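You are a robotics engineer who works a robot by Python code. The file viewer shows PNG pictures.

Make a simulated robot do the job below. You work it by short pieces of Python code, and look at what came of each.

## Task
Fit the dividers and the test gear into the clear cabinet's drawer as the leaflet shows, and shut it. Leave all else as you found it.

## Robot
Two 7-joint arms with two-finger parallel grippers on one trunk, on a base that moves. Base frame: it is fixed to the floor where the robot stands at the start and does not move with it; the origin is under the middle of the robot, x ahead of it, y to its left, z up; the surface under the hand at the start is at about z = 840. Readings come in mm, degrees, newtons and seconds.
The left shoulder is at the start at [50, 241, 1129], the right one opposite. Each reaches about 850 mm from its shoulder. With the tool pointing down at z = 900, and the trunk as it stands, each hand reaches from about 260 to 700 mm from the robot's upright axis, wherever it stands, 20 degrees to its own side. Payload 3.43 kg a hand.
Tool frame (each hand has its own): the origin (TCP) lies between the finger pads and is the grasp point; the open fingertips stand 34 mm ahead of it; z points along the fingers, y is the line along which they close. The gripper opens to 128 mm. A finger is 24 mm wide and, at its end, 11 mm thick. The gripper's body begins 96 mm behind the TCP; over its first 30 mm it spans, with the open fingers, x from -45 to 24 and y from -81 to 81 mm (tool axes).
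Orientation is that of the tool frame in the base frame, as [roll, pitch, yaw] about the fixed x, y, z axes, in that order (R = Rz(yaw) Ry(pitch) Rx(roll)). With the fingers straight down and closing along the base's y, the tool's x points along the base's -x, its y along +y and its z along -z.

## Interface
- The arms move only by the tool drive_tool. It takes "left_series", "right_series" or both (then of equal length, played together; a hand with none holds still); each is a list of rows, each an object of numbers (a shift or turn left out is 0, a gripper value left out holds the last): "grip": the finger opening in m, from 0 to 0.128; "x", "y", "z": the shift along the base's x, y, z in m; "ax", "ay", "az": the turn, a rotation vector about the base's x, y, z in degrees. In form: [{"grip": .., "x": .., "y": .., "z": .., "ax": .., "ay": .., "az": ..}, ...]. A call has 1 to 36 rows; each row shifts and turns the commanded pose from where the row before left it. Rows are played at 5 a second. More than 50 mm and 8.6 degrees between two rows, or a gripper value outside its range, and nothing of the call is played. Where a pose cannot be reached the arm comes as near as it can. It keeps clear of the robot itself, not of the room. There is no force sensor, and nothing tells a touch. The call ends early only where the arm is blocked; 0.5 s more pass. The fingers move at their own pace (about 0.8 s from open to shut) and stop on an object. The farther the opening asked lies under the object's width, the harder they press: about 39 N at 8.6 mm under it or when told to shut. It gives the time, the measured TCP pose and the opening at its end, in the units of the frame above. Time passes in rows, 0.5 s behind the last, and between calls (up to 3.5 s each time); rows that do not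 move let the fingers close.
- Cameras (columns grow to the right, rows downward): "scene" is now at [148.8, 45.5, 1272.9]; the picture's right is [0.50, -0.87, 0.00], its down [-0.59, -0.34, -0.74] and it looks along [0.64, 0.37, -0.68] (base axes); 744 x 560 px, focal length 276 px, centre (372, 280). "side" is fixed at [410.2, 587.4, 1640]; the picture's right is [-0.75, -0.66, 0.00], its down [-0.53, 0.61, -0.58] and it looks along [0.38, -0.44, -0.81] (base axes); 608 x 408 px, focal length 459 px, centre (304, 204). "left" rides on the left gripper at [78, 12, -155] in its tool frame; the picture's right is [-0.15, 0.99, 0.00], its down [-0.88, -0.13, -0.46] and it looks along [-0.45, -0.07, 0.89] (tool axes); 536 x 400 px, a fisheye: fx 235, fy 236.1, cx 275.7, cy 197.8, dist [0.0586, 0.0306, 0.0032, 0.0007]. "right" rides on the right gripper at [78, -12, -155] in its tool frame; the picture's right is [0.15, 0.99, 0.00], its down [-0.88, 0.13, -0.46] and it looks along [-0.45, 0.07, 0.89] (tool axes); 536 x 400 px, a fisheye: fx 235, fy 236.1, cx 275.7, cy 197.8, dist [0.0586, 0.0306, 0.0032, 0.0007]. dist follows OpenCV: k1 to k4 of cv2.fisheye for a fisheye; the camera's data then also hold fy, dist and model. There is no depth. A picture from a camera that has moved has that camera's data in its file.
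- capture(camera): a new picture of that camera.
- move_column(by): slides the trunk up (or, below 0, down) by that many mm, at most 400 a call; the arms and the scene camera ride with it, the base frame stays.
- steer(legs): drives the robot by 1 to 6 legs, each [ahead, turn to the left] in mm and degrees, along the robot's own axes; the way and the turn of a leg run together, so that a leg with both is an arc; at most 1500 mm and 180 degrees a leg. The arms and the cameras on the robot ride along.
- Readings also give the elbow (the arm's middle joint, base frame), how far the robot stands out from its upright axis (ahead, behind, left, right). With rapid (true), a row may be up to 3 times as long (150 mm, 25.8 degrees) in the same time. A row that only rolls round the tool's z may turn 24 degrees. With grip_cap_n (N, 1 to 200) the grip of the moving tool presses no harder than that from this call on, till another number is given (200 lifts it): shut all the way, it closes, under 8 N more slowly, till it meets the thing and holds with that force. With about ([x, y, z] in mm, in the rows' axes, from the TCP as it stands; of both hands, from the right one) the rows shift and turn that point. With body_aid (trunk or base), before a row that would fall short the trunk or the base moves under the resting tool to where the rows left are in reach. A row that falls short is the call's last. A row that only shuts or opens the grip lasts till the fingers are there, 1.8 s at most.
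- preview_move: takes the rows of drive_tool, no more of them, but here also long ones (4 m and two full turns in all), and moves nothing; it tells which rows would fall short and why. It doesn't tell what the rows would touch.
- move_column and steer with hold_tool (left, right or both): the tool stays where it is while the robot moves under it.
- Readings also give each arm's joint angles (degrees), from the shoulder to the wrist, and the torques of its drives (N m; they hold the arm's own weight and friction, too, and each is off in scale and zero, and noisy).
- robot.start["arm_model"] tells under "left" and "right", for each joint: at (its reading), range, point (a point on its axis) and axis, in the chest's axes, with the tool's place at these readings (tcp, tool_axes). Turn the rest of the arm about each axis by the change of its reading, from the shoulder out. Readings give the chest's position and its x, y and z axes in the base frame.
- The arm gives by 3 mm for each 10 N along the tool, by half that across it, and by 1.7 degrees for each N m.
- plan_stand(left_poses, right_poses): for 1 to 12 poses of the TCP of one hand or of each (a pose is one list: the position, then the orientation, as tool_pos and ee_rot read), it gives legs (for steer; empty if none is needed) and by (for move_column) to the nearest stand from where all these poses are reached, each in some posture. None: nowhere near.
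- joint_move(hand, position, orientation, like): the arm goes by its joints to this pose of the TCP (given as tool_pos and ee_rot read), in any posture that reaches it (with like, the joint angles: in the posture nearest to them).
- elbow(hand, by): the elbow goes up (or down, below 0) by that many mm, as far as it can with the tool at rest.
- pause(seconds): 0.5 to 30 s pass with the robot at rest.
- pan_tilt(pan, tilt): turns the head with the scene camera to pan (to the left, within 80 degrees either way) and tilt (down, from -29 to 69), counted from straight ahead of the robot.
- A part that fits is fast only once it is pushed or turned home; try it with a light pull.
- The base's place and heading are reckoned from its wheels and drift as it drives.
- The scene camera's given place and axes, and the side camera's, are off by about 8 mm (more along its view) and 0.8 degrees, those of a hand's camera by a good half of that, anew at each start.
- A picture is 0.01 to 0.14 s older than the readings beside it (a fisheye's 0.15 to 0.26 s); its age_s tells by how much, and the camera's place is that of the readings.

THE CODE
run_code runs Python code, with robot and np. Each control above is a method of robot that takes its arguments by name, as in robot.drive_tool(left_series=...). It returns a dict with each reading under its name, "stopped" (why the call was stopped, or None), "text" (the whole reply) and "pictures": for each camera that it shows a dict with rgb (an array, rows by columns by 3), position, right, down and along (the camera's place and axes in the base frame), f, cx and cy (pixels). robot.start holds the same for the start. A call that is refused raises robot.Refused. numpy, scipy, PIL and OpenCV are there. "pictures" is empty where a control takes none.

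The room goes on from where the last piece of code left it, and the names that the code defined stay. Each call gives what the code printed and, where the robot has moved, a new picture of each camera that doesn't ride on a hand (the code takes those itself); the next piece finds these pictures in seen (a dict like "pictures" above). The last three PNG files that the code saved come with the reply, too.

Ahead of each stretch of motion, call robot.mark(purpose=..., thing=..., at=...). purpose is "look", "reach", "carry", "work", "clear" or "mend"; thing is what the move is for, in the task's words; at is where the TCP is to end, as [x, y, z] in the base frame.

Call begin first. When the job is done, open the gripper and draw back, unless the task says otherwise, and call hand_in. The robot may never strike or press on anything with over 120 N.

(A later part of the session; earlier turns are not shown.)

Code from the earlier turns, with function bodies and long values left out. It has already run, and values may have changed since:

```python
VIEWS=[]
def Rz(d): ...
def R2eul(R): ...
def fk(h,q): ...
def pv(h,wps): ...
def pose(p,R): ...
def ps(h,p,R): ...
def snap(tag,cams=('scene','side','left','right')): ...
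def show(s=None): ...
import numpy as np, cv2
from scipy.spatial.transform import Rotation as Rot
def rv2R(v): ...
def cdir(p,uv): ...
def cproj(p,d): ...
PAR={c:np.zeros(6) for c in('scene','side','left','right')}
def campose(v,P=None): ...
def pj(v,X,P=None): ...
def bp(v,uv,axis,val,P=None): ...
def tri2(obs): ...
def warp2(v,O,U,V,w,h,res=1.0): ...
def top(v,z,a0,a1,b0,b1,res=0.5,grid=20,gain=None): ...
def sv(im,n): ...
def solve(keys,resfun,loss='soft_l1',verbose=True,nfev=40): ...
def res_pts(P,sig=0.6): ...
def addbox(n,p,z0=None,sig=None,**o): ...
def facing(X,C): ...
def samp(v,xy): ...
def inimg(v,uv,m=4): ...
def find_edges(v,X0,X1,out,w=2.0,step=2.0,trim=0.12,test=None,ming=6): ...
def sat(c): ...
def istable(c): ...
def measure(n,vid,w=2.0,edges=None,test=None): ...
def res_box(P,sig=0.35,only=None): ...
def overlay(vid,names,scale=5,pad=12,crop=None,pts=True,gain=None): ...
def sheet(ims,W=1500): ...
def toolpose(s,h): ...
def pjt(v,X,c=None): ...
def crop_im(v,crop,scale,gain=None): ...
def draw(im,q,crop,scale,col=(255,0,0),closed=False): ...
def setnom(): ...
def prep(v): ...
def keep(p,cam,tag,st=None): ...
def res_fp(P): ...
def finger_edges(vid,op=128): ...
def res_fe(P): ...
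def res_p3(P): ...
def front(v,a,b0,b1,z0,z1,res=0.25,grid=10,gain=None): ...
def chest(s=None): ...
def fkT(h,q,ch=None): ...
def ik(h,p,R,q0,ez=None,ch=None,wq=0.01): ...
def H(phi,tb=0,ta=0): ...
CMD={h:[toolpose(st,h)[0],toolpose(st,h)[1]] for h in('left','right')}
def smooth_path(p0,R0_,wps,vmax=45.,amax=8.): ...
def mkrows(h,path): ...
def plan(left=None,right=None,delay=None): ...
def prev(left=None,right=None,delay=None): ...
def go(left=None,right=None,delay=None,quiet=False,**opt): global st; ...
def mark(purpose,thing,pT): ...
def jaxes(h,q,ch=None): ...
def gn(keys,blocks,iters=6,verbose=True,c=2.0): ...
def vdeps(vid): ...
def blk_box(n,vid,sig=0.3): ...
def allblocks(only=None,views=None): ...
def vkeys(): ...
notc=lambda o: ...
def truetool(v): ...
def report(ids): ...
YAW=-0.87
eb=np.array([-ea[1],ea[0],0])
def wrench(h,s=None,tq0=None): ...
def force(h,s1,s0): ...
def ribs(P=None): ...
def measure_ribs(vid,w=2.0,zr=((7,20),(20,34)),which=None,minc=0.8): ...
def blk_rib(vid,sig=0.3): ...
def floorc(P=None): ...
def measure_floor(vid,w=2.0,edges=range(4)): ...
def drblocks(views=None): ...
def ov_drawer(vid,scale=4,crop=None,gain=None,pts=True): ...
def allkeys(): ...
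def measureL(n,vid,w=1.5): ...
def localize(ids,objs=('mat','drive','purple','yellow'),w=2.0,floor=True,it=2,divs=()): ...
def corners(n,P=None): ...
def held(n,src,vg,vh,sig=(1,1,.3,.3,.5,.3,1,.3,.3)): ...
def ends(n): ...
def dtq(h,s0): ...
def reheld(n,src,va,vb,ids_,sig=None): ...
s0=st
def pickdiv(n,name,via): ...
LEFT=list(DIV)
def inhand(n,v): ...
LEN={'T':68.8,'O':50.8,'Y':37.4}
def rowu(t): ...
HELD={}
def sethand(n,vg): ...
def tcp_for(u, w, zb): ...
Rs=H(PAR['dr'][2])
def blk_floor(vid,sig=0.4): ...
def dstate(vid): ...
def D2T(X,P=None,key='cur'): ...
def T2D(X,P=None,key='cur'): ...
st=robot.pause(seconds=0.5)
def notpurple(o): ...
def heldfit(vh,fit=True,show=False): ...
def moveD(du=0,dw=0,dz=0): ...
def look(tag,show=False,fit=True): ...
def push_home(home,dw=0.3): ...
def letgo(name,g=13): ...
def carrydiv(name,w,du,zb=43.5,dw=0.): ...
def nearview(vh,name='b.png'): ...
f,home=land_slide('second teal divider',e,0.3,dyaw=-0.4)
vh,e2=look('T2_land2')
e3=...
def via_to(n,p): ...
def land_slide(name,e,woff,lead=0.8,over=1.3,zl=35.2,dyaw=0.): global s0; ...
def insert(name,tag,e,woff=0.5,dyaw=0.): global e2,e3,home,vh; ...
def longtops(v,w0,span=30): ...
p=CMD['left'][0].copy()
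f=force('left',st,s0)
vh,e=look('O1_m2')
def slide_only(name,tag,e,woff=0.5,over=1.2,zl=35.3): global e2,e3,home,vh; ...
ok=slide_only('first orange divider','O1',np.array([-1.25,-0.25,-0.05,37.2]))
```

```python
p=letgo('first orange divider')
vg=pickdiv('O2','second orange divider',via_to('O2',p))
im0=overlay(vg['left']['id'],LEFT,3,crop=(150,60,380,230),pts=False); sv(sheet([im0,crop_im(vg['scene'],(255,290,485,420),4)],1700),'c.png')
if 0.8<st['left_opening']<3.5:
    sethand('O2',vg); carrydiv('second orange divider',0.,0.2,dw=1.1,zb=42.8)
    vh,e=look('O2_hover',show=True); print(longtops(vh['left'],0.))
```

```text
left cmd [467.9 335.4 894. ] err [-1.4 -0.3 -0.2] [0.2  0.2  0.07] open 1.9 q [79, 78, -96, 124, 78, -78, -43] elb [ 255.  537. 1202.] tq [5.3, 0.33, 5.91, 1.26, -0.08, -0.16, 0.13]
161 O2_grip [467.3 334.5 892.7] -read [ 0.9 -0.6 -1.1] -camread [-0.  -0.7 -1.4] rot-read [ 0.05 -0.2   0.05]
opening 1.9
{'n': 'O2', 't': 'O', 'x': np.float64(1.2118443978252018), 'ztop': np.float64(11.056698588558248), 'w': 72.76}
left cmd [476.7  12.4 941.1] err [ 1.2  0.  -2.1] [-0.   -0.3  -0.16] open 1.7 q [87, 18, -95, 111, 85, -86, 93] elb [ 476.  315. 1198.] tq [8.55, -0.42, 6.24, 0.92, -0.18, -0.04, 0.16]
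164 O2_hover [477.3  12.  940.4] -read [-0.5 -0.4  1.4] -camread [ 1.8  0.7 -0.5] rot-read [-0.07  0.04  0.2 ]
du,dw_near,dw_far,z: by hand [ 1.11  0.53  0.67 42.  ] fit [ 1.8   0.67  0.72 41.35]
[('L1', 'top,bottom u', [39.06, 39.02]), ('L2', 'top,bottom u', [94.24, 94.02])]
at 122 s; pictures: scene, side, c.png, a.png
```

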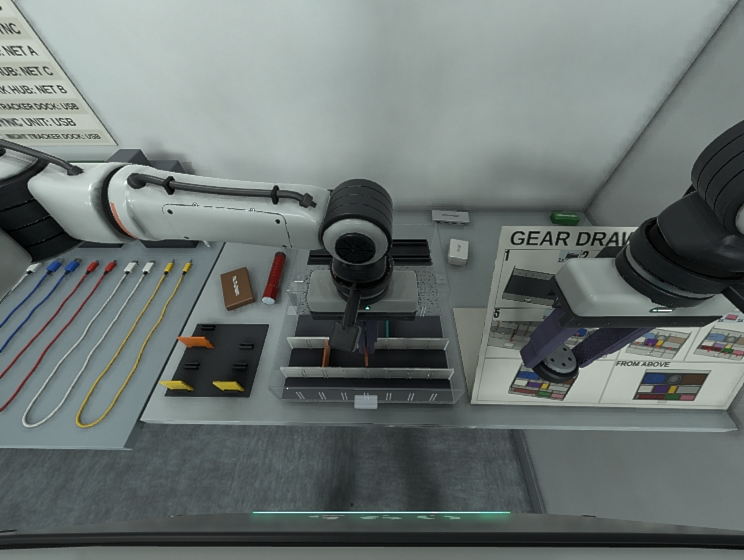

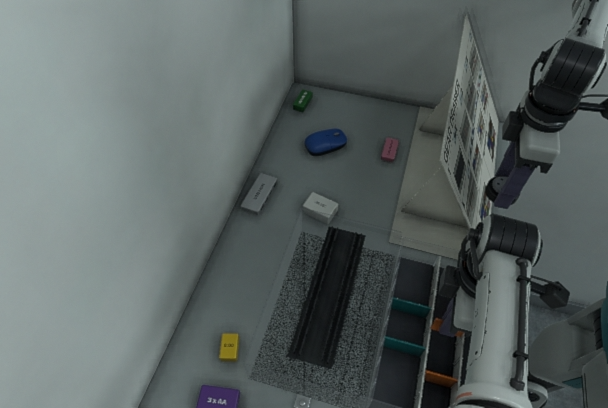

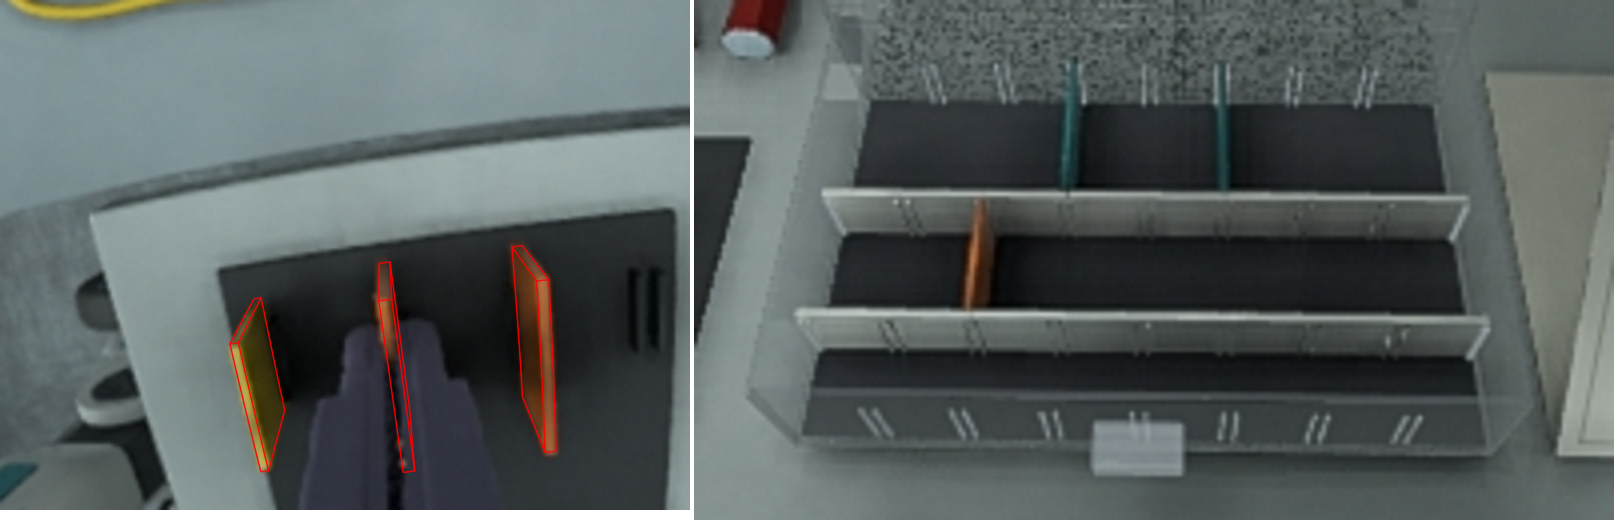

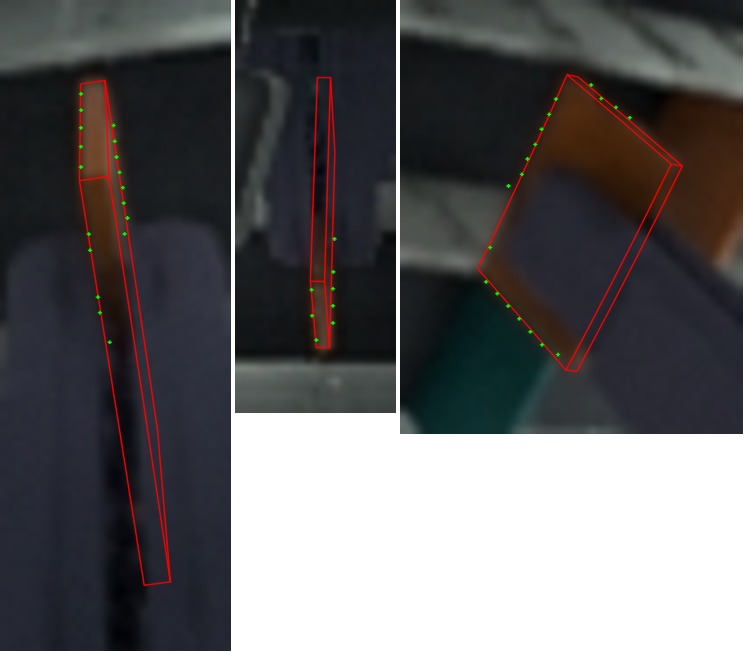

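```python
def enter(name,tag,e,uoff,woff=0.6,lead=0.7,dyaw=0.,zb=37.8):
    global s0
    s0=st; p=CMD['left'][0].copy(); dw=(e[1]+e[2])/2-woff; du=e[0]-uoff
    mark('work',name+', into its slots',p+moveD(-du,-dw,-e[3]))
    pa=p+moveD(-du,-dw-lead,0)
    go(left=[dict(p=pa+[0,0,min(0,42-e[3])],R=Rz(dyaw)@CMD['left'][1],n=2),dict(p=pa+[0,0,zb-e[3]],n=2),dict(n=1)])
    f=force('left',st,s0); print('force',np.round(f[:3],1)); vh,e1=look(tag+'_enter'); return f,vh,e1
f,vh,e1=enter('second orange divider','O2',np.array([1.5,0.6,0.7,41.5]),-0.5)
if e1[3]<39 and f[2]>-2.5:
    ok=slide_only('second orange divider','O2',e1,0.6); print(ok)
```

```text
left cmd [474.6  11.7 937.4] err [ 0.1 -0.7  0.9] [-0.   -0.2  -0.06] open 1.7 q [87, 17, -95, 111, 85, -86, 93] elb [ 474.  311. 1196.] tq [7.29, -1.15, 4.85, 0.11, -0.14, 0.1, 0.11]
force [-0.1 -0.5 -4.9]
167 O2_enter [474.9  10.7 939.5] -read [ 0.1 -0.3  1.2] -camread [0.2 0.9 0.2] rot-read [-0.03  0.04  0.07]
du,dw_near,dw_far,z: by hand [-1.43 -0.8  -0.68 41.12] fit [-1.11 -0.58 -0.57 40.75]
at 123 s; pictures: scene, side
```

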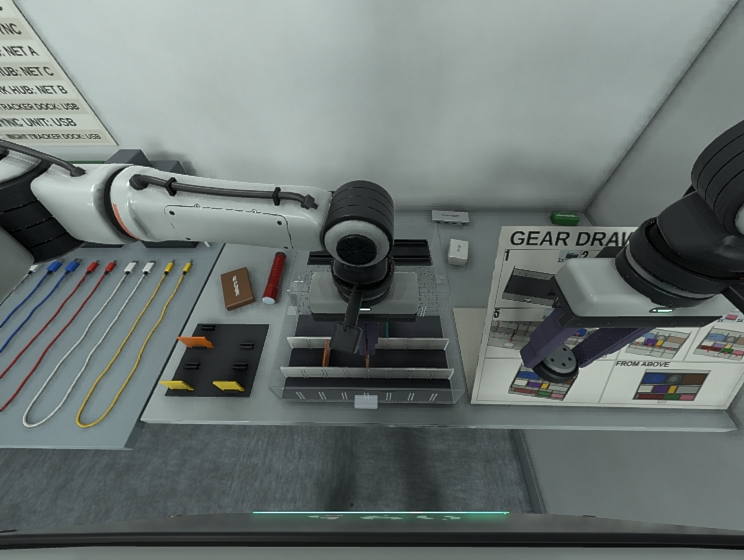

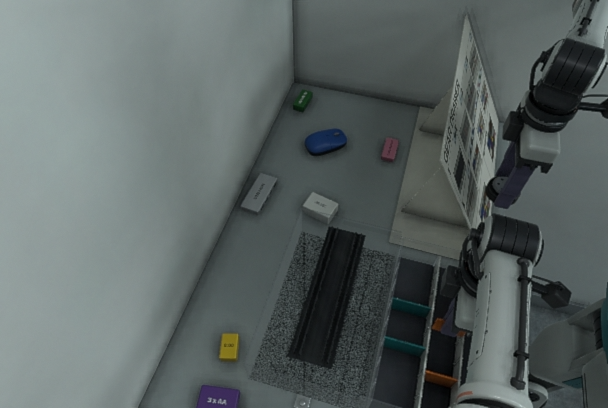

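```python
p=CMD['left'][0].copy()
go(left=[dict(p=p+moveD(0.4,0,0.9),n=1),dict(p=p+moveD(1.8,0,0.7),n=3),dict(p=p+moveD(1.4,0,-1.0)),dict(n=1)]); f=force('left',st,s0); print(np.round(f[:3],1))
vh,e1=look('O2_m1')
if e1[3]<39.2 and f[2]>-2.5:
    ok=slide_only('second orange divider','O2',e1,0.6); print(ok)
```

```text
left cmd [476.   11.6 936.4] err [ 0.  -1.2  2.4] [-0.19  0.5   0.04] open 1.7 q [86, 18, -94, 110, 85, -86, 92] elb [ 475.  312. 1195.] tq [6.73, -0.23, 4.03, 0.48, -0.45, -0.07, 0.15]
[ 1.   0.  -7.3]
170 O2_m1 [476.4  11.  939.2] -read [0.3 0.6 0.4] -camread [ 0.9 -0.1 -0.7] rot-read [ 0.05  0.02 -0.04]
du,dw_near,dw_far,z: by hand [-0.52 -0.56 -0.45 40.84] fit [ 0.22 -0.4  -0.39 40.06]
at 124 s; pictures: scene, side
```

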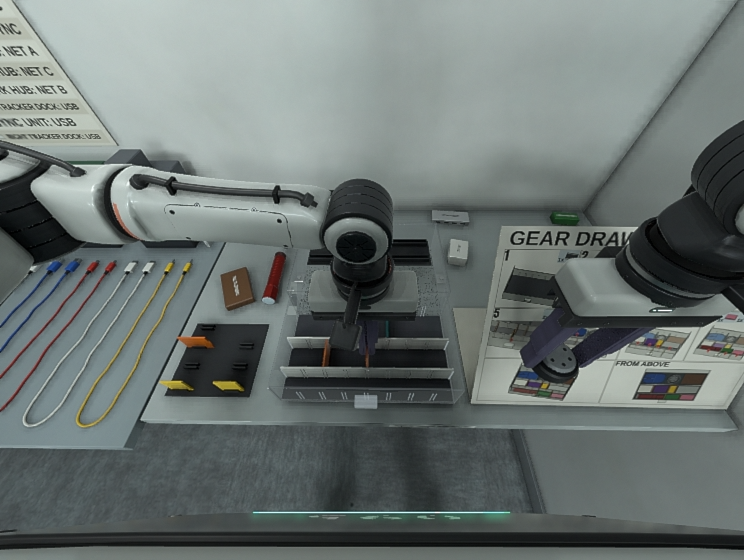

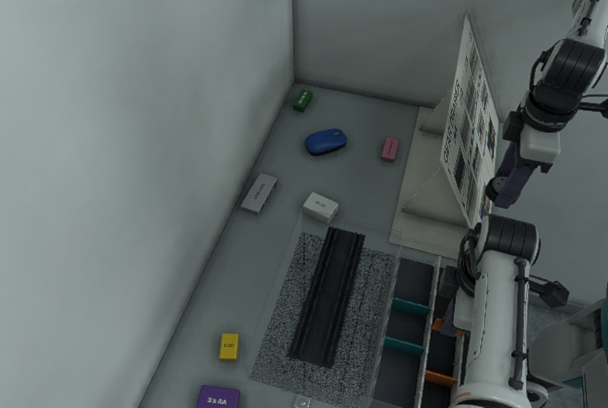

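```python
print(longtops(VIEWS[167],0.),longtops(vh['left'],0.))
p=CMD['left'][0].copy()
go(left=[dict(p=p+moveD(0.3,0,1.8),n=1),dict(p=p+moveD(1.1,0,1.6),n=2),dict(p=p+moveD(0.8,0,0)),dict(n=1)]); f=force('left',st,s0); print(np.round(f[:3],1))
vh,e1=look('O2_m2'); print(longtops(vh['left'],0.))
if e1[3]<39.2 and f[2]>-2.5:
    ok=slide_only('second orange divider','O2',e1,0.6); print(ok)
```

```text
[('L1', 'top,bottom u', [39.09, 38.95]), ('L2', 'top,bottom u', [94.05, 94.05])] [('L1', 'top,bottom u', [39.97, 39.1]), ('L2', 'top,bottom u', [94.16, 94.34])]
left cmd [476.8  11.6 936.4] err [-0.6 -1.3  2.4] [-0.09  0.5  -0.06] open 1.7 q [87, 17, -94, 110, 86, -86, 92] elb [ 474.  312. 1199.] tq [7.26, -0.98, 4.9, -0.11, -0.51, 0.16, 0.11]
[ 1.2 -0.8 -5.7]
173 O2_m2 [476.5  10.8 939.3] -read [0.3 0.5 0.5] -camread [-0.3 -1.3 -0.8] rot-read [0.02 0.04 0.09]
du,dw_near,dw_far,z: by hand [-0.4  -0.69 -0.56 40.96] fit [ 0.14 -0.52 -0.48 40.21]
[('L1', 'top,bottom u', [40.04, 39.09]), ('L2', 'top,bottom u', [94.11, 94.28])]
at 125 s; pictures: scene, side
```

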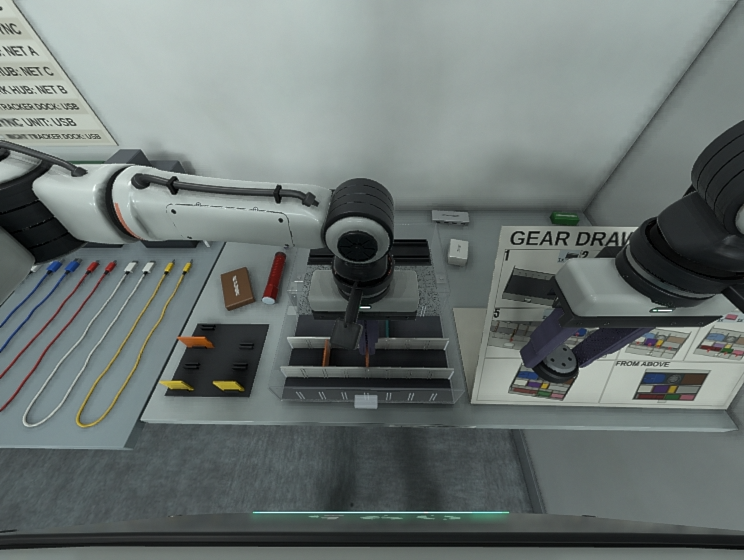

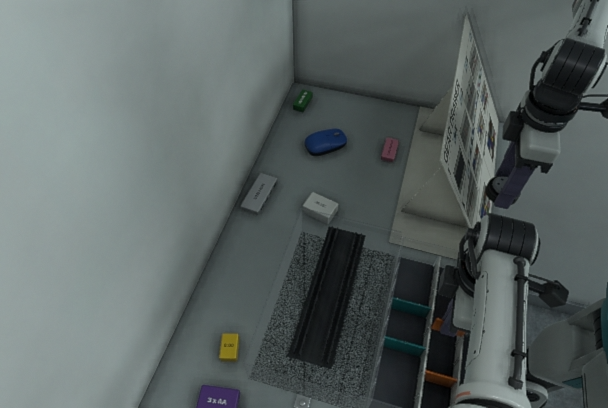

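```python
def tilt_about(p,R,pivot,deg):
    Q=Rot.from_rotvec(eb*np.radians(deg)).as_matrix(); return pivot+Q@(p-pivot),Q@R
p=CMD['left'][0].copy(); R=CMD['left'][1].copy(); zb=HELD['ztop']+40
pn=p+moveD(-HELD['x']-25.4,0,-zb)
p1,R1=tilt_about(p,R,pn,1.3); p1=p1+[0,0,1.3]
go(left=[dict(p=p1,R=R1),dict(p=p1+moveD(1.2,0,0),n=3),dict(p=p+moveD(0.4,0,-0.3),R=R,n=2),dict(n=1)]); f=force('left',st,s0); print(np.round(f[:3],1))
vh,e1=look('O2_m3'); print(longtops(vh['left'],0.))
if e1[3]<39.2 and f[2]>-2.5:
    ok=slide_only('second orange divider','O2',e1,0.6); print(ok)
```

```text
left cmd [477.2  11.6 936.1] err [ 0.4 -0.5 -0. ] [ 0.1  -0.    0.14] open 1.7 q [86, 18, -95, 110, 84, -86, 92] elb [ 474.  311. 1196.] tq [8.41, -1.1, 6.64, 0.42, -0.05, -0.1, 0.09]
[-0.4  0.2  0.9]
176 O2_m3 [476.5  11.4 936. ] -read [-1.1  0.3 -0.1] -camread [-3.  -0.5 -0.5] rot-read [-0.08  0.01 -0.06]
du,dw_near,dw_far,z: by hand [ 4.000e-02 -1.000e-02  1.700e-01  3.764e+01] fit [ 0.39  0.25  0.31 36.56]
[('L1', 'top,bottom u', [39.11, 38.97]), ('L2', 'top,bottom u', [94.53, 94.16])]
left cmd [477.5  12.8 933.1] err [-0.8 -0.6 -0.7] [0.1  0.1  0.14] open 1.7 q [86, 18, -95, 110, 84, -85, 92] elb [ 476.  313. 1195.] tq [8.5, -0.98, 6.38, 0.42, -0.15, -0.13, 0.14]
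force [-0.   0.3  0.3]
179 O2_land [476.9  12.1 933.6] -read [ 0.2 -0.1  1.2] -camread [-1.8 -0.2 -0.6] rot-read [-0.1  -0.13 -0.06]
du,dw_near,dw_far,z: by hand [ 0.44  0.7   0.87 35.29] fit [ 0.59  0.96  0.99 34.44]
left cmd [477.4  11.9 895.1] err [-0.3 -1.5  4.6] [ 0.    0.1  -0.06] open 1.7 q [82, 17, -98, 109, 80, -83, 92] elb [ 471.  312. 1176.] tq [6.54, -1.34, 3.49, 0.45, -0.26, 0.29, 0.12]
force [ 0.2 -1.3 -9.2]
182 O2_home [477.   11.4 899.2] -read [-0.2  1.  -0.5] -camread [-1.1  0.3 -0.8] rot-read [ 0.01 -0.01  0.06]
du,dw_near,dw_far,z: by hand [0.43 0.06 0.16 0.86] fit [0.43 0.06 0.16 0.86]
True
at 130 s; pictures: scene, side
```

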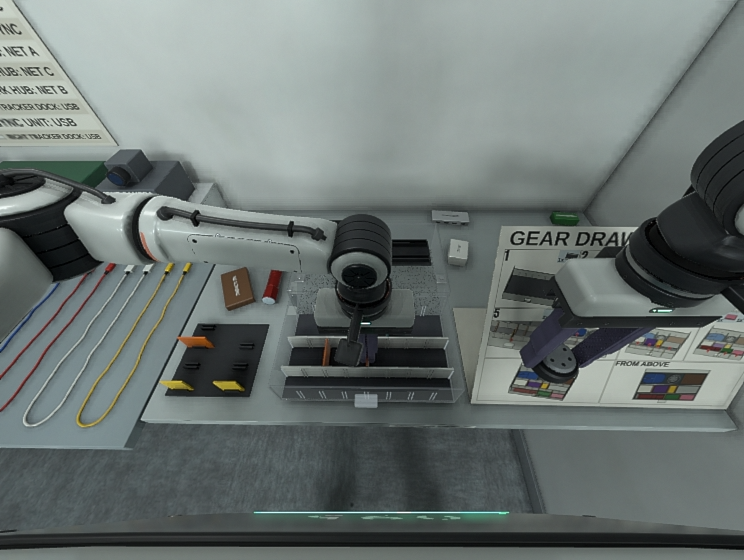

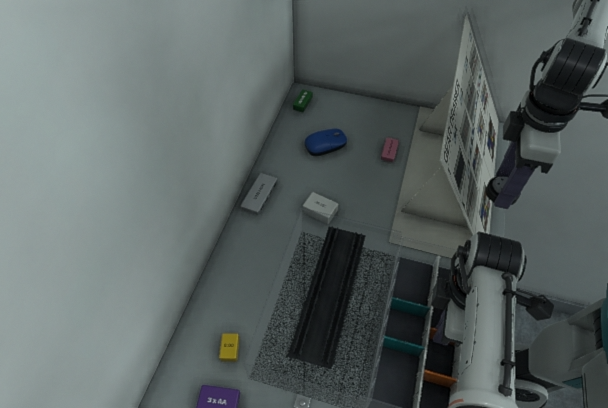

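```python
def carrydiv(name,w,du,zb=43.5,dw=0.,tilt=0.):
    t=HELD['t']; hv=tcp_for(rowu(t)+du,w+dw,zb); p=CMD['left'][0].copy(); HELD['w']=w
    mark('carry',name,tcp_for(rowu(t),w,0))
    hv,Rt=tilt_about(hv,Rs,D2T([rowu(t)+du+np.sign(tilt)*LEN[t]/2,w+dw,zb]),tilt)
    a_mid=min(hv[0],525)
    go(left=[dict(p=p+[0,0,14],v=14),dict(p=[p[0],p[1]-12,952],R=H(-82),r=8),dict(p=[(p[0]+a_mid)/2,190,980],R=H(-55),r=8),dict(p=[hv[0]-(4 if t=='T' else -3 if t=='Y' else 0),hv[1]+12,975],R=Rt,r=8),dict(p=hv+[0,0,12],v=16,r=2),dict(p=hv,v=7),dict(n=1)])
p=letgo('second orange divider')
vg=pickdiv('O3','third orange divider',via_to('O3',p))
im0=overlay(vg['left']['id'],LEFT+[],3,crop=(150,60,380,230),pts=False); sv(sheet([im0,crop_im(vg['scene'],(255,290,485,420),4)],1700),'c.png')
if 0.8<st['left_opening']<3.5:
    sethand('O3',vg); carrydiv('third orange divider',-36.38,1.8,dw=0.6,zb=42.5,tilt=-3.)
    vh,e=look('O3_hover',show=True); print(longtops(vh['left'],-36.4),sorted(ends('hd'),key=lambda x:x[0]))
```

```text
left cmd [507.7 334.7 894. ] err [-1.2 -0.8 -1.3] [-0.   -0.    0.17] open 1.8 q [84, 72, -100, 116, 81, -77, -46] elb [ 288.  527. 1200.] tq [6.16, 0.41, 6.31, 0.95, -0.11, -0.13, 0.13]
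185 O3_grip [507.8 334.1 892.5] -read [ 1.3  0.2 -0.2] -camread [ 0.5 -0.2 -1.4] rot-read [ 0.1  -0.08  0.13]
opening 1.8
{'n': 'O3', 't': 'O', 'x': np.float64(0.9714695264921811), 'ztop': np.float64(10.853703413121751), 'w': 0.0}
left cmd [474.8 -24.5 941.9] err [ 0.1 -0.9 -2. ] [ 0.1  -0.1   0.05] open 1.8 q [88, 10, -96, 108, 83, -85, 97] elb [ 482.  273. 1208.] tq [8.56, -0.48, 6.47, 0.71, -0.21, -0.04, 0.14]
188 O3_hover [474.6 -25.4 940.2] -read [-0.3 -0.   0.3] -camread [-0.6  0.2 -0.2] rot-read [-0.06  0.09  0.01]
du,dw_near,dw_far,z: by hand [ 1.58 -0.38 -0.22 42.04] fit [ 2.18 -0.17 -0.06 41.87]
[('L1', 'top,bottom u', [39.14, 39.0]), ('L2', 'top,bottom u', [94.57, 94.77])] [array([ 43.66, -36.55,  40.53]), array([ 94.47, -36.44,  43.21])]
at 140 s; pictures: scene, side, c.png, a.png
```

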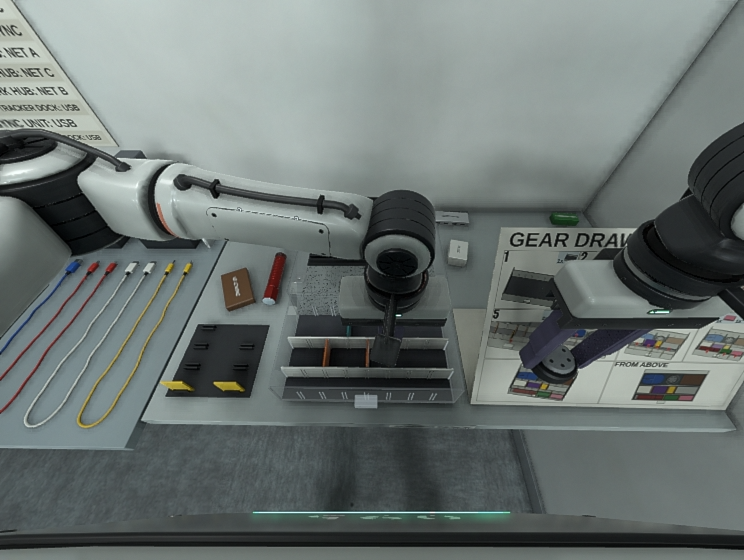

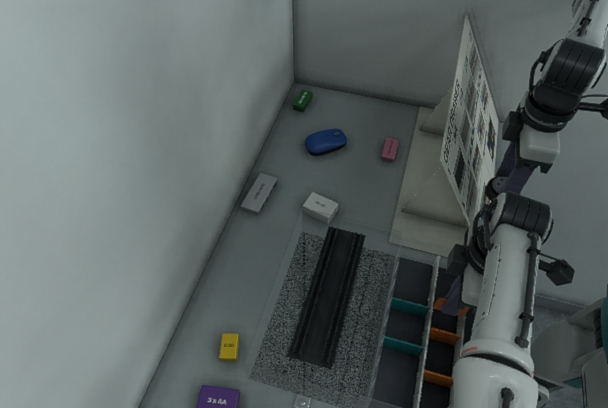

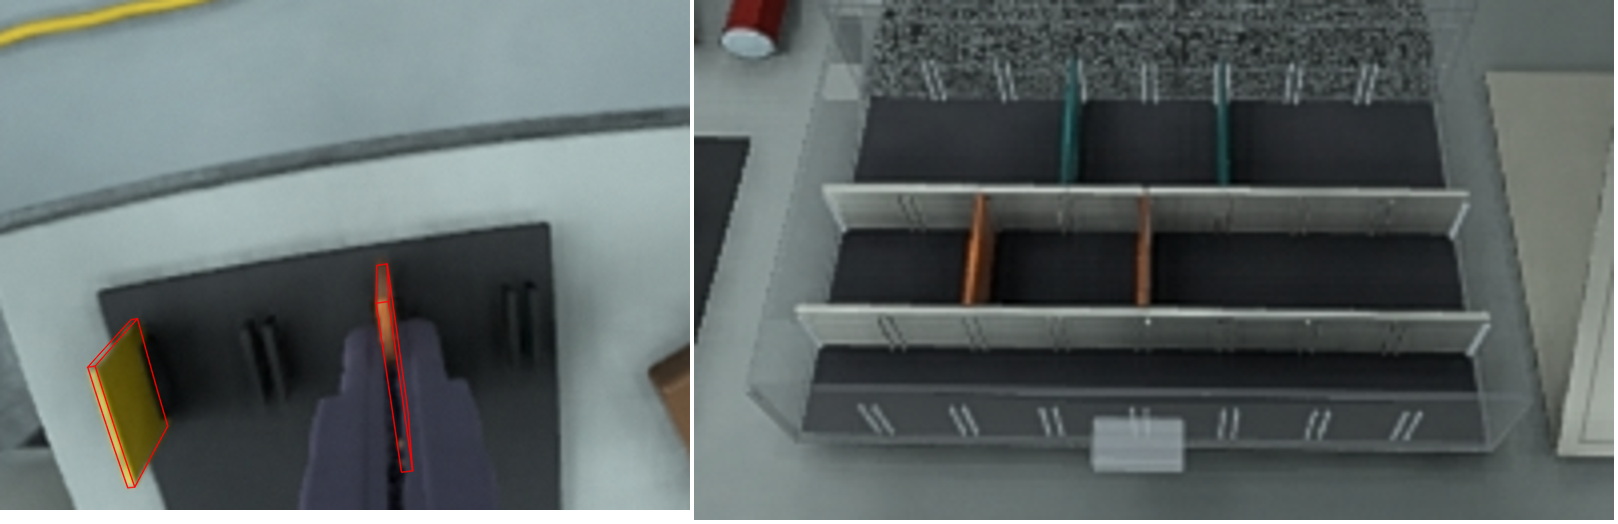

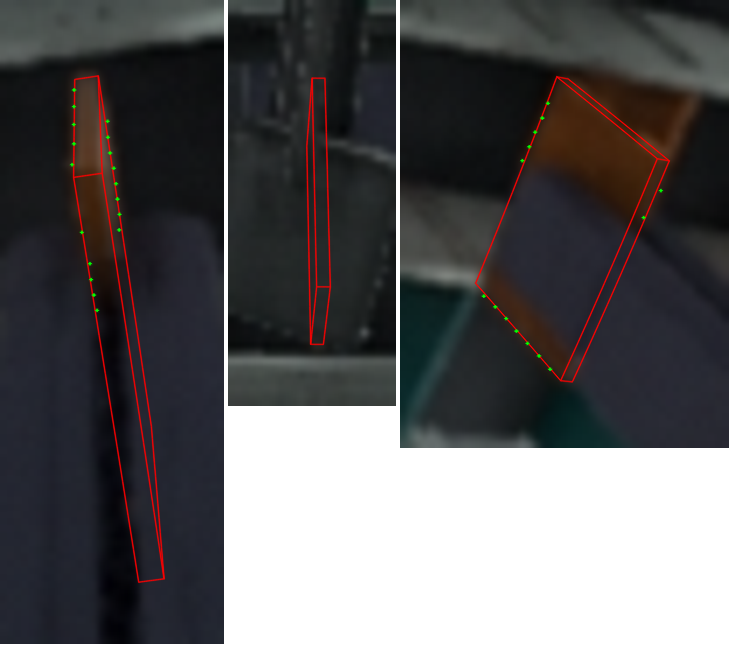

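```python
def tilt_enter(name,tag,corner,du,dz,dw,tilt,back):
    """corner: drawer coords of the low corner now; lower by dz, slide by du, level about that corner, come back a little"""
    global s0
    s0=st; p=CMD['left'][0].copy(); R=CMD['left'][1].copy(); piv=D2T(corner)+moveD(du,dw,dz)
    p2,R2=tilt_about(p+moveD(du,dw,dz),R,piv,-tilt)
    mark('work',name+', into its slots',p2-[0,0,38])
    go(left=[dict(p=p+moveD(du*0.15,dw,dz),n=1),dict(p=p+moveD(du,dw,dz),n=2),dict(p=p2,R=R2,n=2),dict(p=p2+moveD(back,0,-0.4)),dict(n=1)])
    f=force('left',st,s0); print('force',np.round(f[:3],1)); vh,e1=look(tag+'_enter'); return f,vh,e1
f,vh,e1=tilt_enter('third orange divider','O3',[43.3,-36.6,40.6],-3.1,-2.5,0.,-3.,0.5)
if e1[3]<39.2 and f[2]>-2.5:
    ok=slide_only('third orange divider','O3',e1,0.5); print(ok)
```

```text
left cmd [475.  -24.5 937.7] err [-0.2  1.1 -1.4] [-0.1   0.    0.14] open 1.8 q [86, 11, -95, 105, 85, -85, 94] elb [ 479.  277. 1199.] tq [8.46, -1.25, 6.59, 1.13, -0.09, -0.04, 0.15]
force [-0.5  0.   0.5]
191 O3_enter [474.7 -24.2 937. ] -read [-0.1 -0.8  0.7] -camread [-1.  -0.2 -0.5] rot-read [0.04 0.08 0.06]
du,dw_near,dw_far,z: by hand [-1.03  0.66  0.94 38.86] fit [-0.47  0.85  1.09 39.1 ]
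left cmd [475.2 -24.  932.1] err [-0.8 -1.3 -1. ] [-0.1   0.    0.14] open 1.8 q [86, 11, -96, 105, 85, -85, 94] elb [ 479.  277. 1197.] tq [8.63, -1.0, 6.59, 0.35, -0.1, -0.02, 0.11]
force [-0.3 -0.1  0.3]
194 O3_land [474.7 -24.3 932.1] -read [0.3 1.1 1. ] -camread [-0.1 -0.6  1. ] rot-read [ 0.1  -0.01  0.03]
du,dw_near,dw_far,z: by hand [-0.95  0.59  0.85 33.98] fit [-0.49  0.79  0.99 33.72]
left cmd [475.2 -24.9 894.1] err [ 0.6 -1.6  3.8] [-0.    0.    0.14] open 1.8 q [83, 10, -98, 103, 81, -82, 94] elb [ 481.  272. 1178.] tq [6.4, -1.27, 3.44, 0.22, -0.25, 0.49, 0.12]
force [  0.   -2.  -10.4]
197 O3_home [475.1 -25.4 898. ] -read [-0.7  1.2  0.1] -camread [-1.2  0.5 -1.4] rot-read [ 0.    0.03 -0.01]
du,dw_near,dw_far,z: by hand [-0.58 -0.44 -0.22 -0.12] fit [-0.58 -0.44 -0.22 -0.12]
True
at 144 s; pictures: scene, side
```

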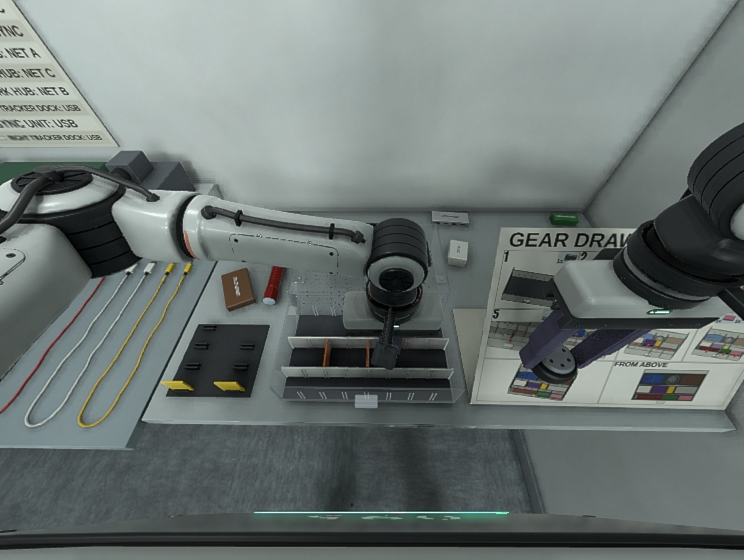

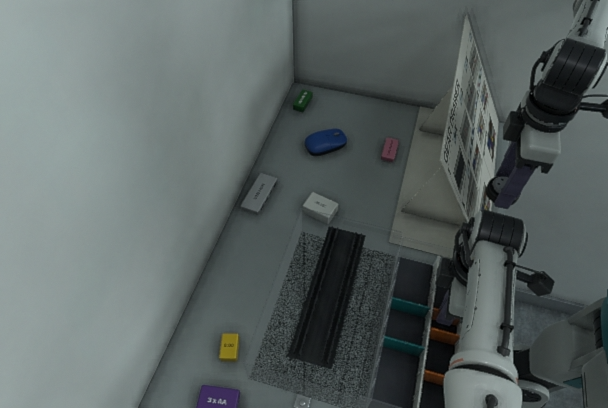

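```python
p=letgo('third orange divider')
vg=pickdiv('Y1','first yellow divider',via_to('Y1',p))
im0=overlay(vg['left']['id'],LEFT+[],3,crop=(150,60,380,230),pts=False); sv(sheet([im0,crop_im(vg['scene'],(255,290,485,420),4)],1700),'c.png')
if 0.8<st['left_opening']<3.5:
    sethand('Y1',vg); carrydiv('first yellow divider',0.,2.2,dw=0.2,zb=43.5)
    vh,e=look('Y1_hover',show=True); print(longtops(vh['left'],0.),sorted(ends('hd'),key=lambda x:x[0]))
```

```text
left cmd [426.7 246.8 894. ] err [ 0.4  0.4 -1.4] [0.   0.   0.27] open 1.6 q [81, 67, -102, 135, 73, -78, -20] elb [ 310.  517. 1196.] tq [5.39, 0.08, 5.13, 1.87, -0.14, -0.17, 0.11]
200 Y1_grip [427.4 247.4 892.8] -read [0.3 0.2 0.2] -camread [-0.3 -0.  -0. ] rot-read [-0.03  0.13 -0.01]
opening 1.6
{'n': 'Y1', 't': 'Y', 'x': np.float64(-0.19692488993913299), 'ztop': np.float64(11.18275341500082), 'w': -36.38}
left cmd [429.3  12.2 942. ] err [ 0.3  0.5 -0.7] [-0.2  -0.1   0.14] open 1.5 q [89, 17, -97, 119, 85, -84, 102] elb [ 477.  308. 1206.] tq [7.66, -0.57, 6.0, 0.56, -0.18, -0.03, 0.12]
203 Y1_hover [429.5  11.8 942.7] -read [-0.1 -0.9  1.4] -camread [-1.3 -0.4  1.5] rot-read [ 0.12 -0.04  0.18]
du,dw_near,dw_far,z: by hand [ 2.62 -0.43 -0.14 44.22] fit [ 2.6  -0.37 -0.1  44.67]
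[('L1', 'top,bottom u', [38.78, 39.23]), ('L2', 'top,bottom u', [None, None])] [array([ 2.81, -0.37, 44.64]), array([40.21, -0.1 , 44.7 ])]
at 153 s; pictures: scene, side, c.png, a.png
```

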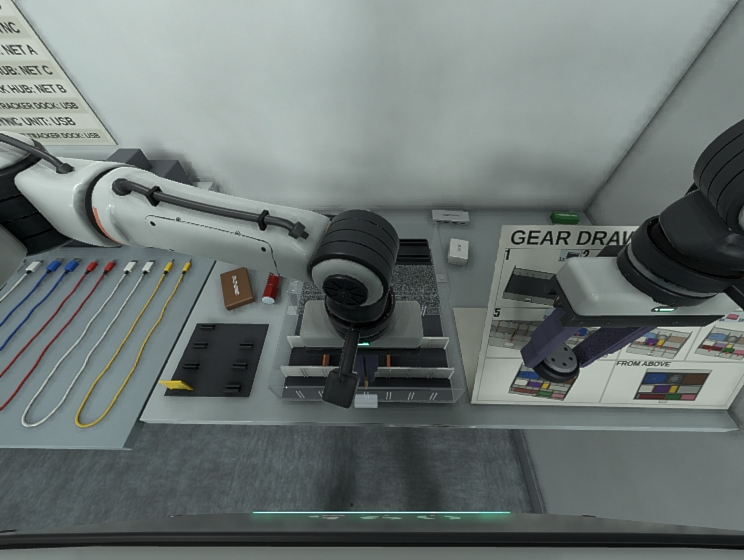

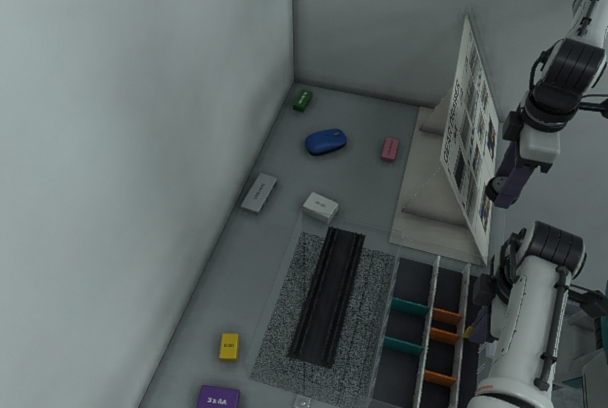

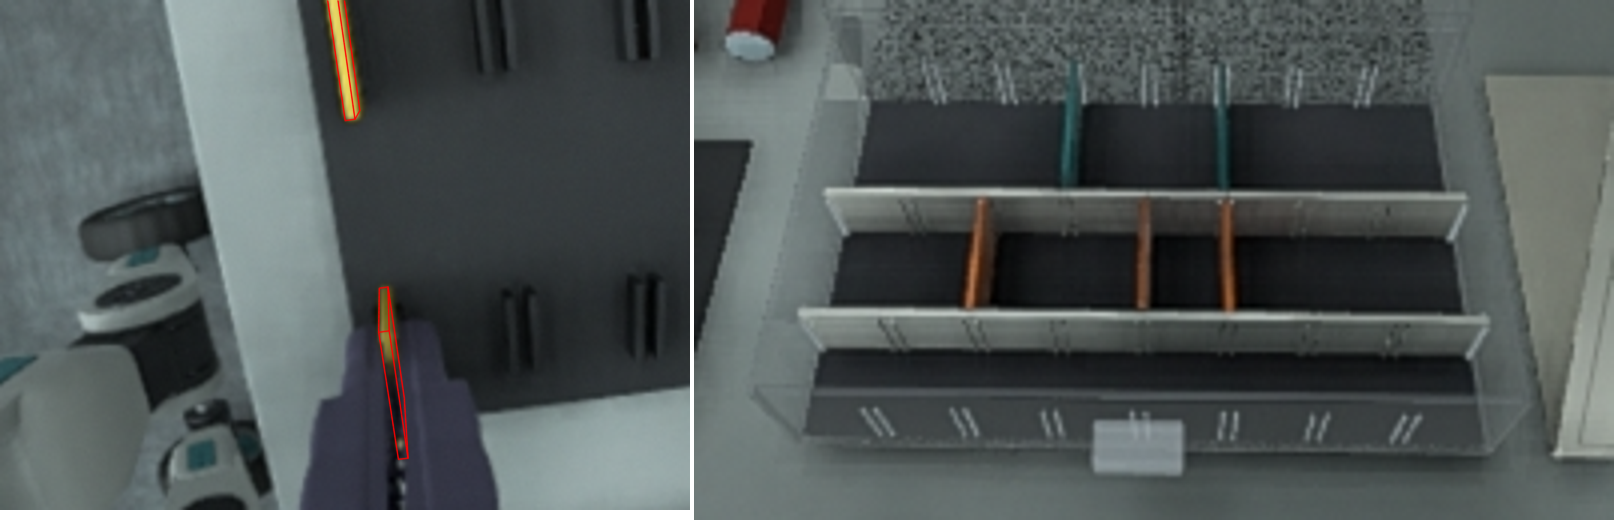

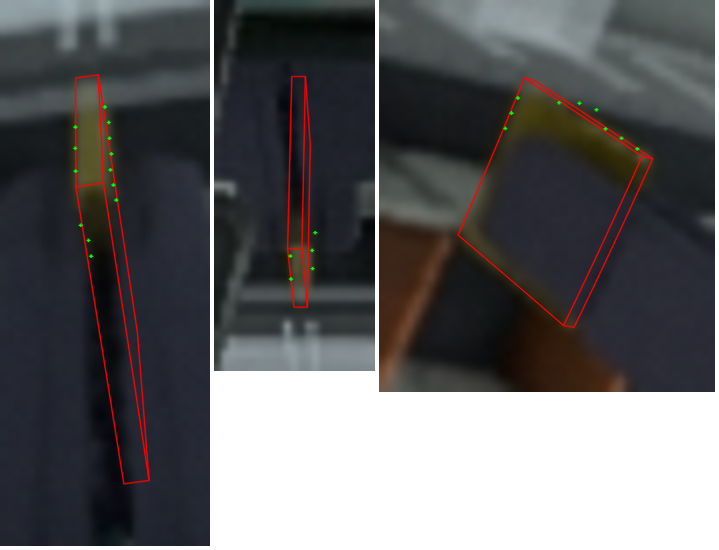

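```python
f,vh,e1=enter('first yellow divider','Y1',np.array([2.6,-0.4,-0.1,44.4]),-0.6,woff=0.4,lead=0.7,zb=38.2); print(longtops(vh['left'],0.))
if e1[3]<39.4 and f[2]>-2.5:
    ok=slide_only('first yellow divider','Y1',e1,0.4); print(ok)
```

```text
left cmd [426.1  12.2 935.8] err [ 0.7 -0.8 -0.4] [-0.2  -0.1   0.14] open 1.5 q [88, 17, -97, 120, 84, -84, 103] elb [ 477.  308. 1203.] tq [7.35, -0.95, 5.67, 0.27, 0.02, -0.02, 0.06]
force [-0.7  0.1 -0.9]
206 Y1_enter [426.4  11.8 934.7] -read [-0.4  0.3 -0.7] -camread [ 0.1  0.8 -1.7] rot-read [0.11 0.06 0.11]
du,dw_near,dw_far,z: by hand [-0.64 -0.51 -0.26 36.23] fit [-0.05 -0.56 -0.32 36.4 ]
[('L1', 'top,bottom u', [39.14, 39.14]), ('L2', 'top,bottom u', [None, None])]
left cmd [426.3  13.9 932.9] err [ 0.5 -2.4 -1.6] [-0.4  -0.09  0.14] open 1.8 q [88, 17, -98, 120, 84, -84, 103] elb [ 475.  310. 1203.] tq [7.55, 0.12, 4.89, 0.68, 0.06, -0.76, 0.09]
force [-0.3  2.9 -0.7]
209 Y1_land [426.4  12.9 932. ] -read [-0.4  1.3  0.7] -camread [-0.1  1.2 -0.5] rot-read [0.1  0.04 0.13]
du,dw_near,dw_far,z: by hand [-0.65  0.39  0.64 33.52] fit [ 0.39  0.42  0.67 33.82]
left cmd [426.3  13.  894.9] err [-0.6 -0.7  2.6] [-0.1  -0.1   0.24] open 1.7 q [84, 16, -101, 118, 79, -81, 102] elb [ 475.  306. 1182.] tq [6.08, -1.09, 3.08, 0.28, -0.21, 0.2, 0.08]
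force [-0.1 -0.9 -9.6]
212 Y1_home [426.5  12.4 898.2] -read [0.9 0.1 0.7] -camread [-0.5  0.5 -1. ] rot-read [0.   0.02 0.03]
du,dw_near,dw_far,z: by hand [-0.5   0.12  0.38 -0.31] fit [-0.5   0.12  0.38 -0.31]
True
at 157 s; pictures: scene, side
```

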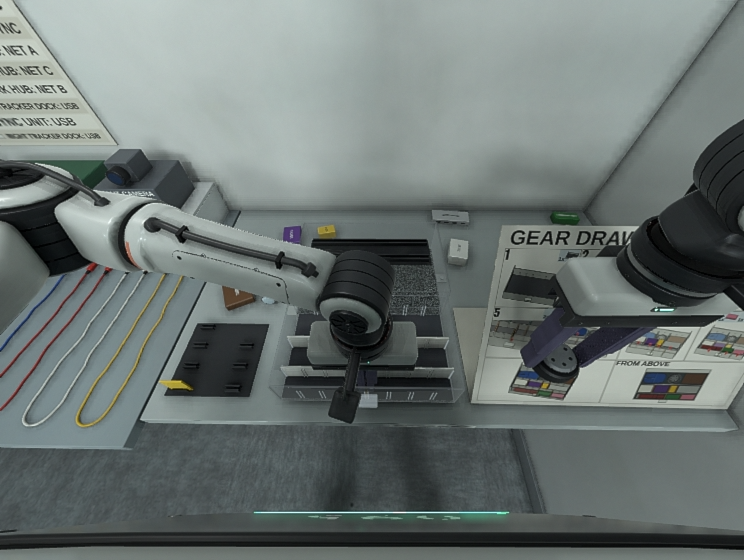

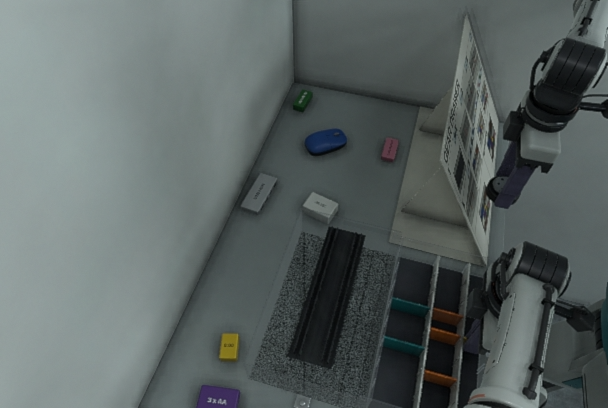

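```python
p=CMD['left'][0].copy(); c=PAR['Y2']
r=prev(left=via_to('Y2',p)+[dict(p=[c[0],c[1],894],R=H(-90+YAW)),dict(p=[c[0],c[1]-12,952]),dict(p=[430,190,980],R=H(-55)),dict(p=[432,-48,975],R=Rs),dict(p=[426,-60,895])])
if 'every row' in r['text']:
    p=letgo('first yellow divider')
    vg=pickdiv('Y2','second yellow divider',via_to('Y2',p))
    im0=overlay(vg['left']['id'],LEFT+[],3,crop=(150,60,380,230),pts=False); sv(sheet([im0,crop_im(vg['scene'],(255,290,485,420),4)],1700),'c.png')
    if 0.8<st['left_opening']<3.5:
        sethand('Y2',vg); carrydiv('second yellow divider',-72.76,2.4,dw=0.2,zb=43.5)
        vh,e=look('Y2_hover',show=True); print(longtops(vh['left'],-72.8),sorted(ends('hd'),key=lambda x:x[0]))
```

```text
31 rows: every row is in reach
left cmd [428.2 336.9 894. ] err [-0.6  1.2 -2.3] [0.1  0.2  0.07] open 1.5 q [84, 84, -104, 131, 76, -76, -42] elb [ 227.  542. 1208.] tq [4.6, -0.37, 5.8, 0.95, -0.2, 0.07, 0.09]
215 Y2_grip [428.9 336.9 892.2] -read [ 1.3 -1.2  0.5] -camread [ 0.4 -0.4 -0.1] rot-read [-0.12 -0.04  0.04]
opening 1.5
{'n': 'Y2', 't': 'Y', 'x': np.float64(0.38896528036070804), 'ztop': np.float64(10.603717743135547), 'w': 0.0}
left cmd [429.  -60.6 941.4] err [-0.2  0.  -3.3] [-0.1   0.3   0.24] open 1.7 q [89, 3, -98, 107, 87, -83, 104] elb [ 485.  233. 1215.] tq [7.97, -0.95, 6.58, 0.08, -0.16, -0.04, 0.14]
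218 Y2_hover [428.7 -61.2 940.9] -read [ 0.  -0.6  2.8] -camread [-0.6  0.2  2. ] rot-read [ 0.05 -0.05  0.09]
du,dw_near,dw_far,z: by hand [ 1.98 -0.64 -0.35 43.04] fit [ 2.15 -0.53 -0.25 42.92]
[('L1', 'top,bottom u', [38.59, 39.05]), ('L2', 'top,bottom u', [None, None])] [array([  2.37, -73.29,  43.03]), array([ 39.75, -73.01,  42.81])]
at 166 s; pictures: scene, side, c.png, a.png
```

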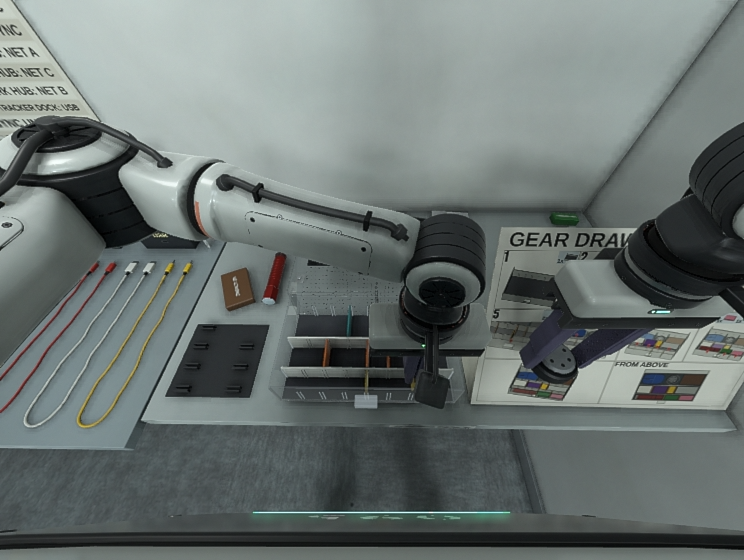

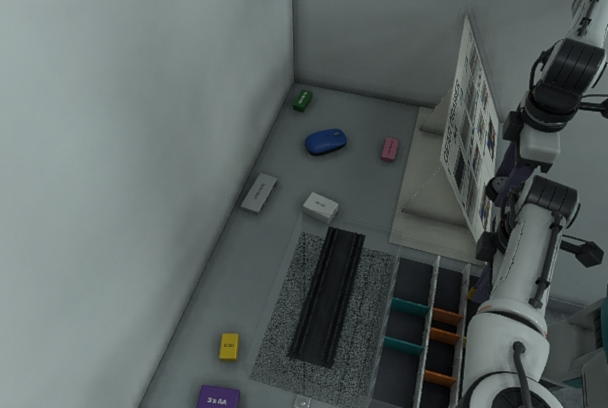

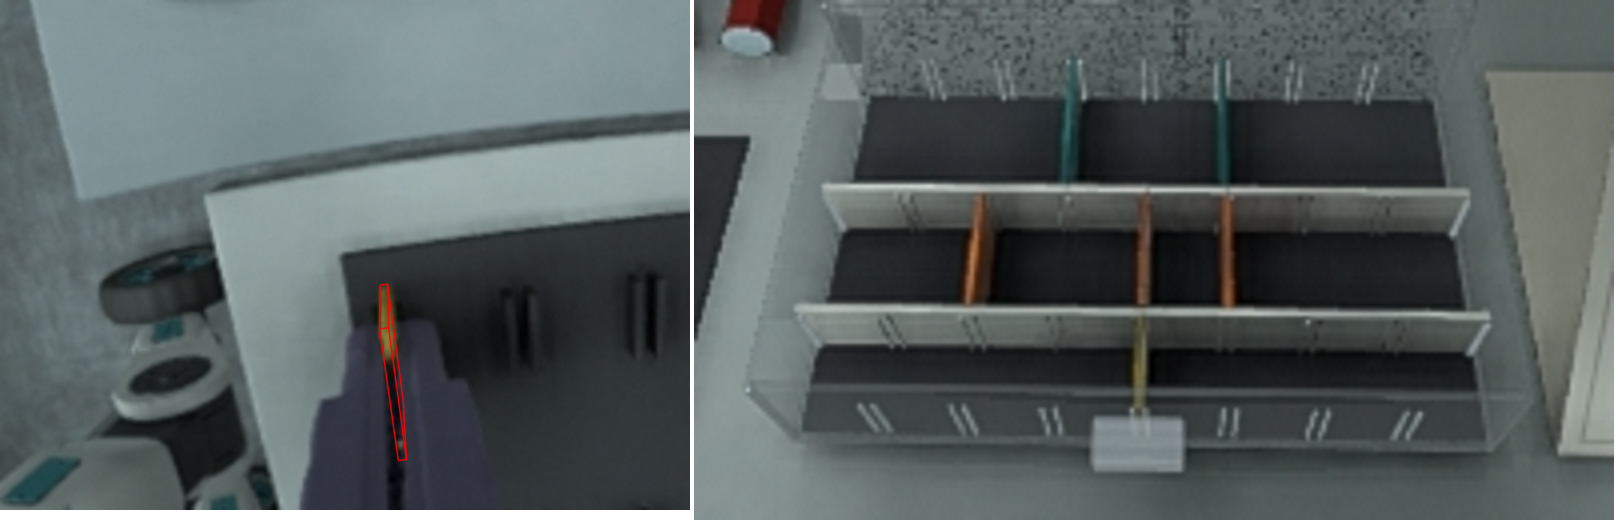

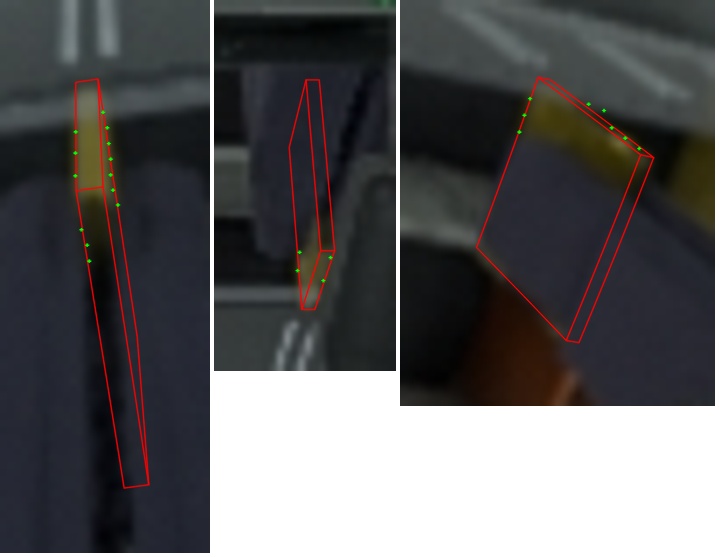

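```python
f,vh,e1=enter('second yellow divider','Y2',np.array([2.1,-0.6,-0.3,43.0]),-0.8,woff=0.3,lead=0.6,zb=38.4); print(longtops(vh['left'],-72.8))
if e1[3]<39.4 and f[2]>-2.5:
    ok=slide_only('second yellow divider','Y2',e1,0.3); print(ok)
```

```text
left cmd [426.1 -60.4 936.8] err [ 1.  -0.5  2.3] [-0.4  -0.09  0.24] open 1.7 q [89, 3, -98, 108, 87, -82, 104] elb [ 483.  233. 1212.] tq [6.76, -0.43, 4.21, 0.49, -0.12, -0.1, 0.14]
force [-0.1  0.3 -6.7]
221 Y2_enter [426.6 -61.  938.5] -read [-0.4 -0.1 -0.6] -camread [ 0.4 -0.3 -0.9] rot-read [0.16 0.07 0.11]
du,dw_near,dw_far,z: by hand [ 0.07 -0.64 -0.34 40.63] fit [-0.28 -0.64 -0.37 40.24]
[('L1', 'top,bottom u', [39.49, 39.4]), ('L2', 'top,bottom u', [None, None])]
at 168 s; pictures: scene, side
```

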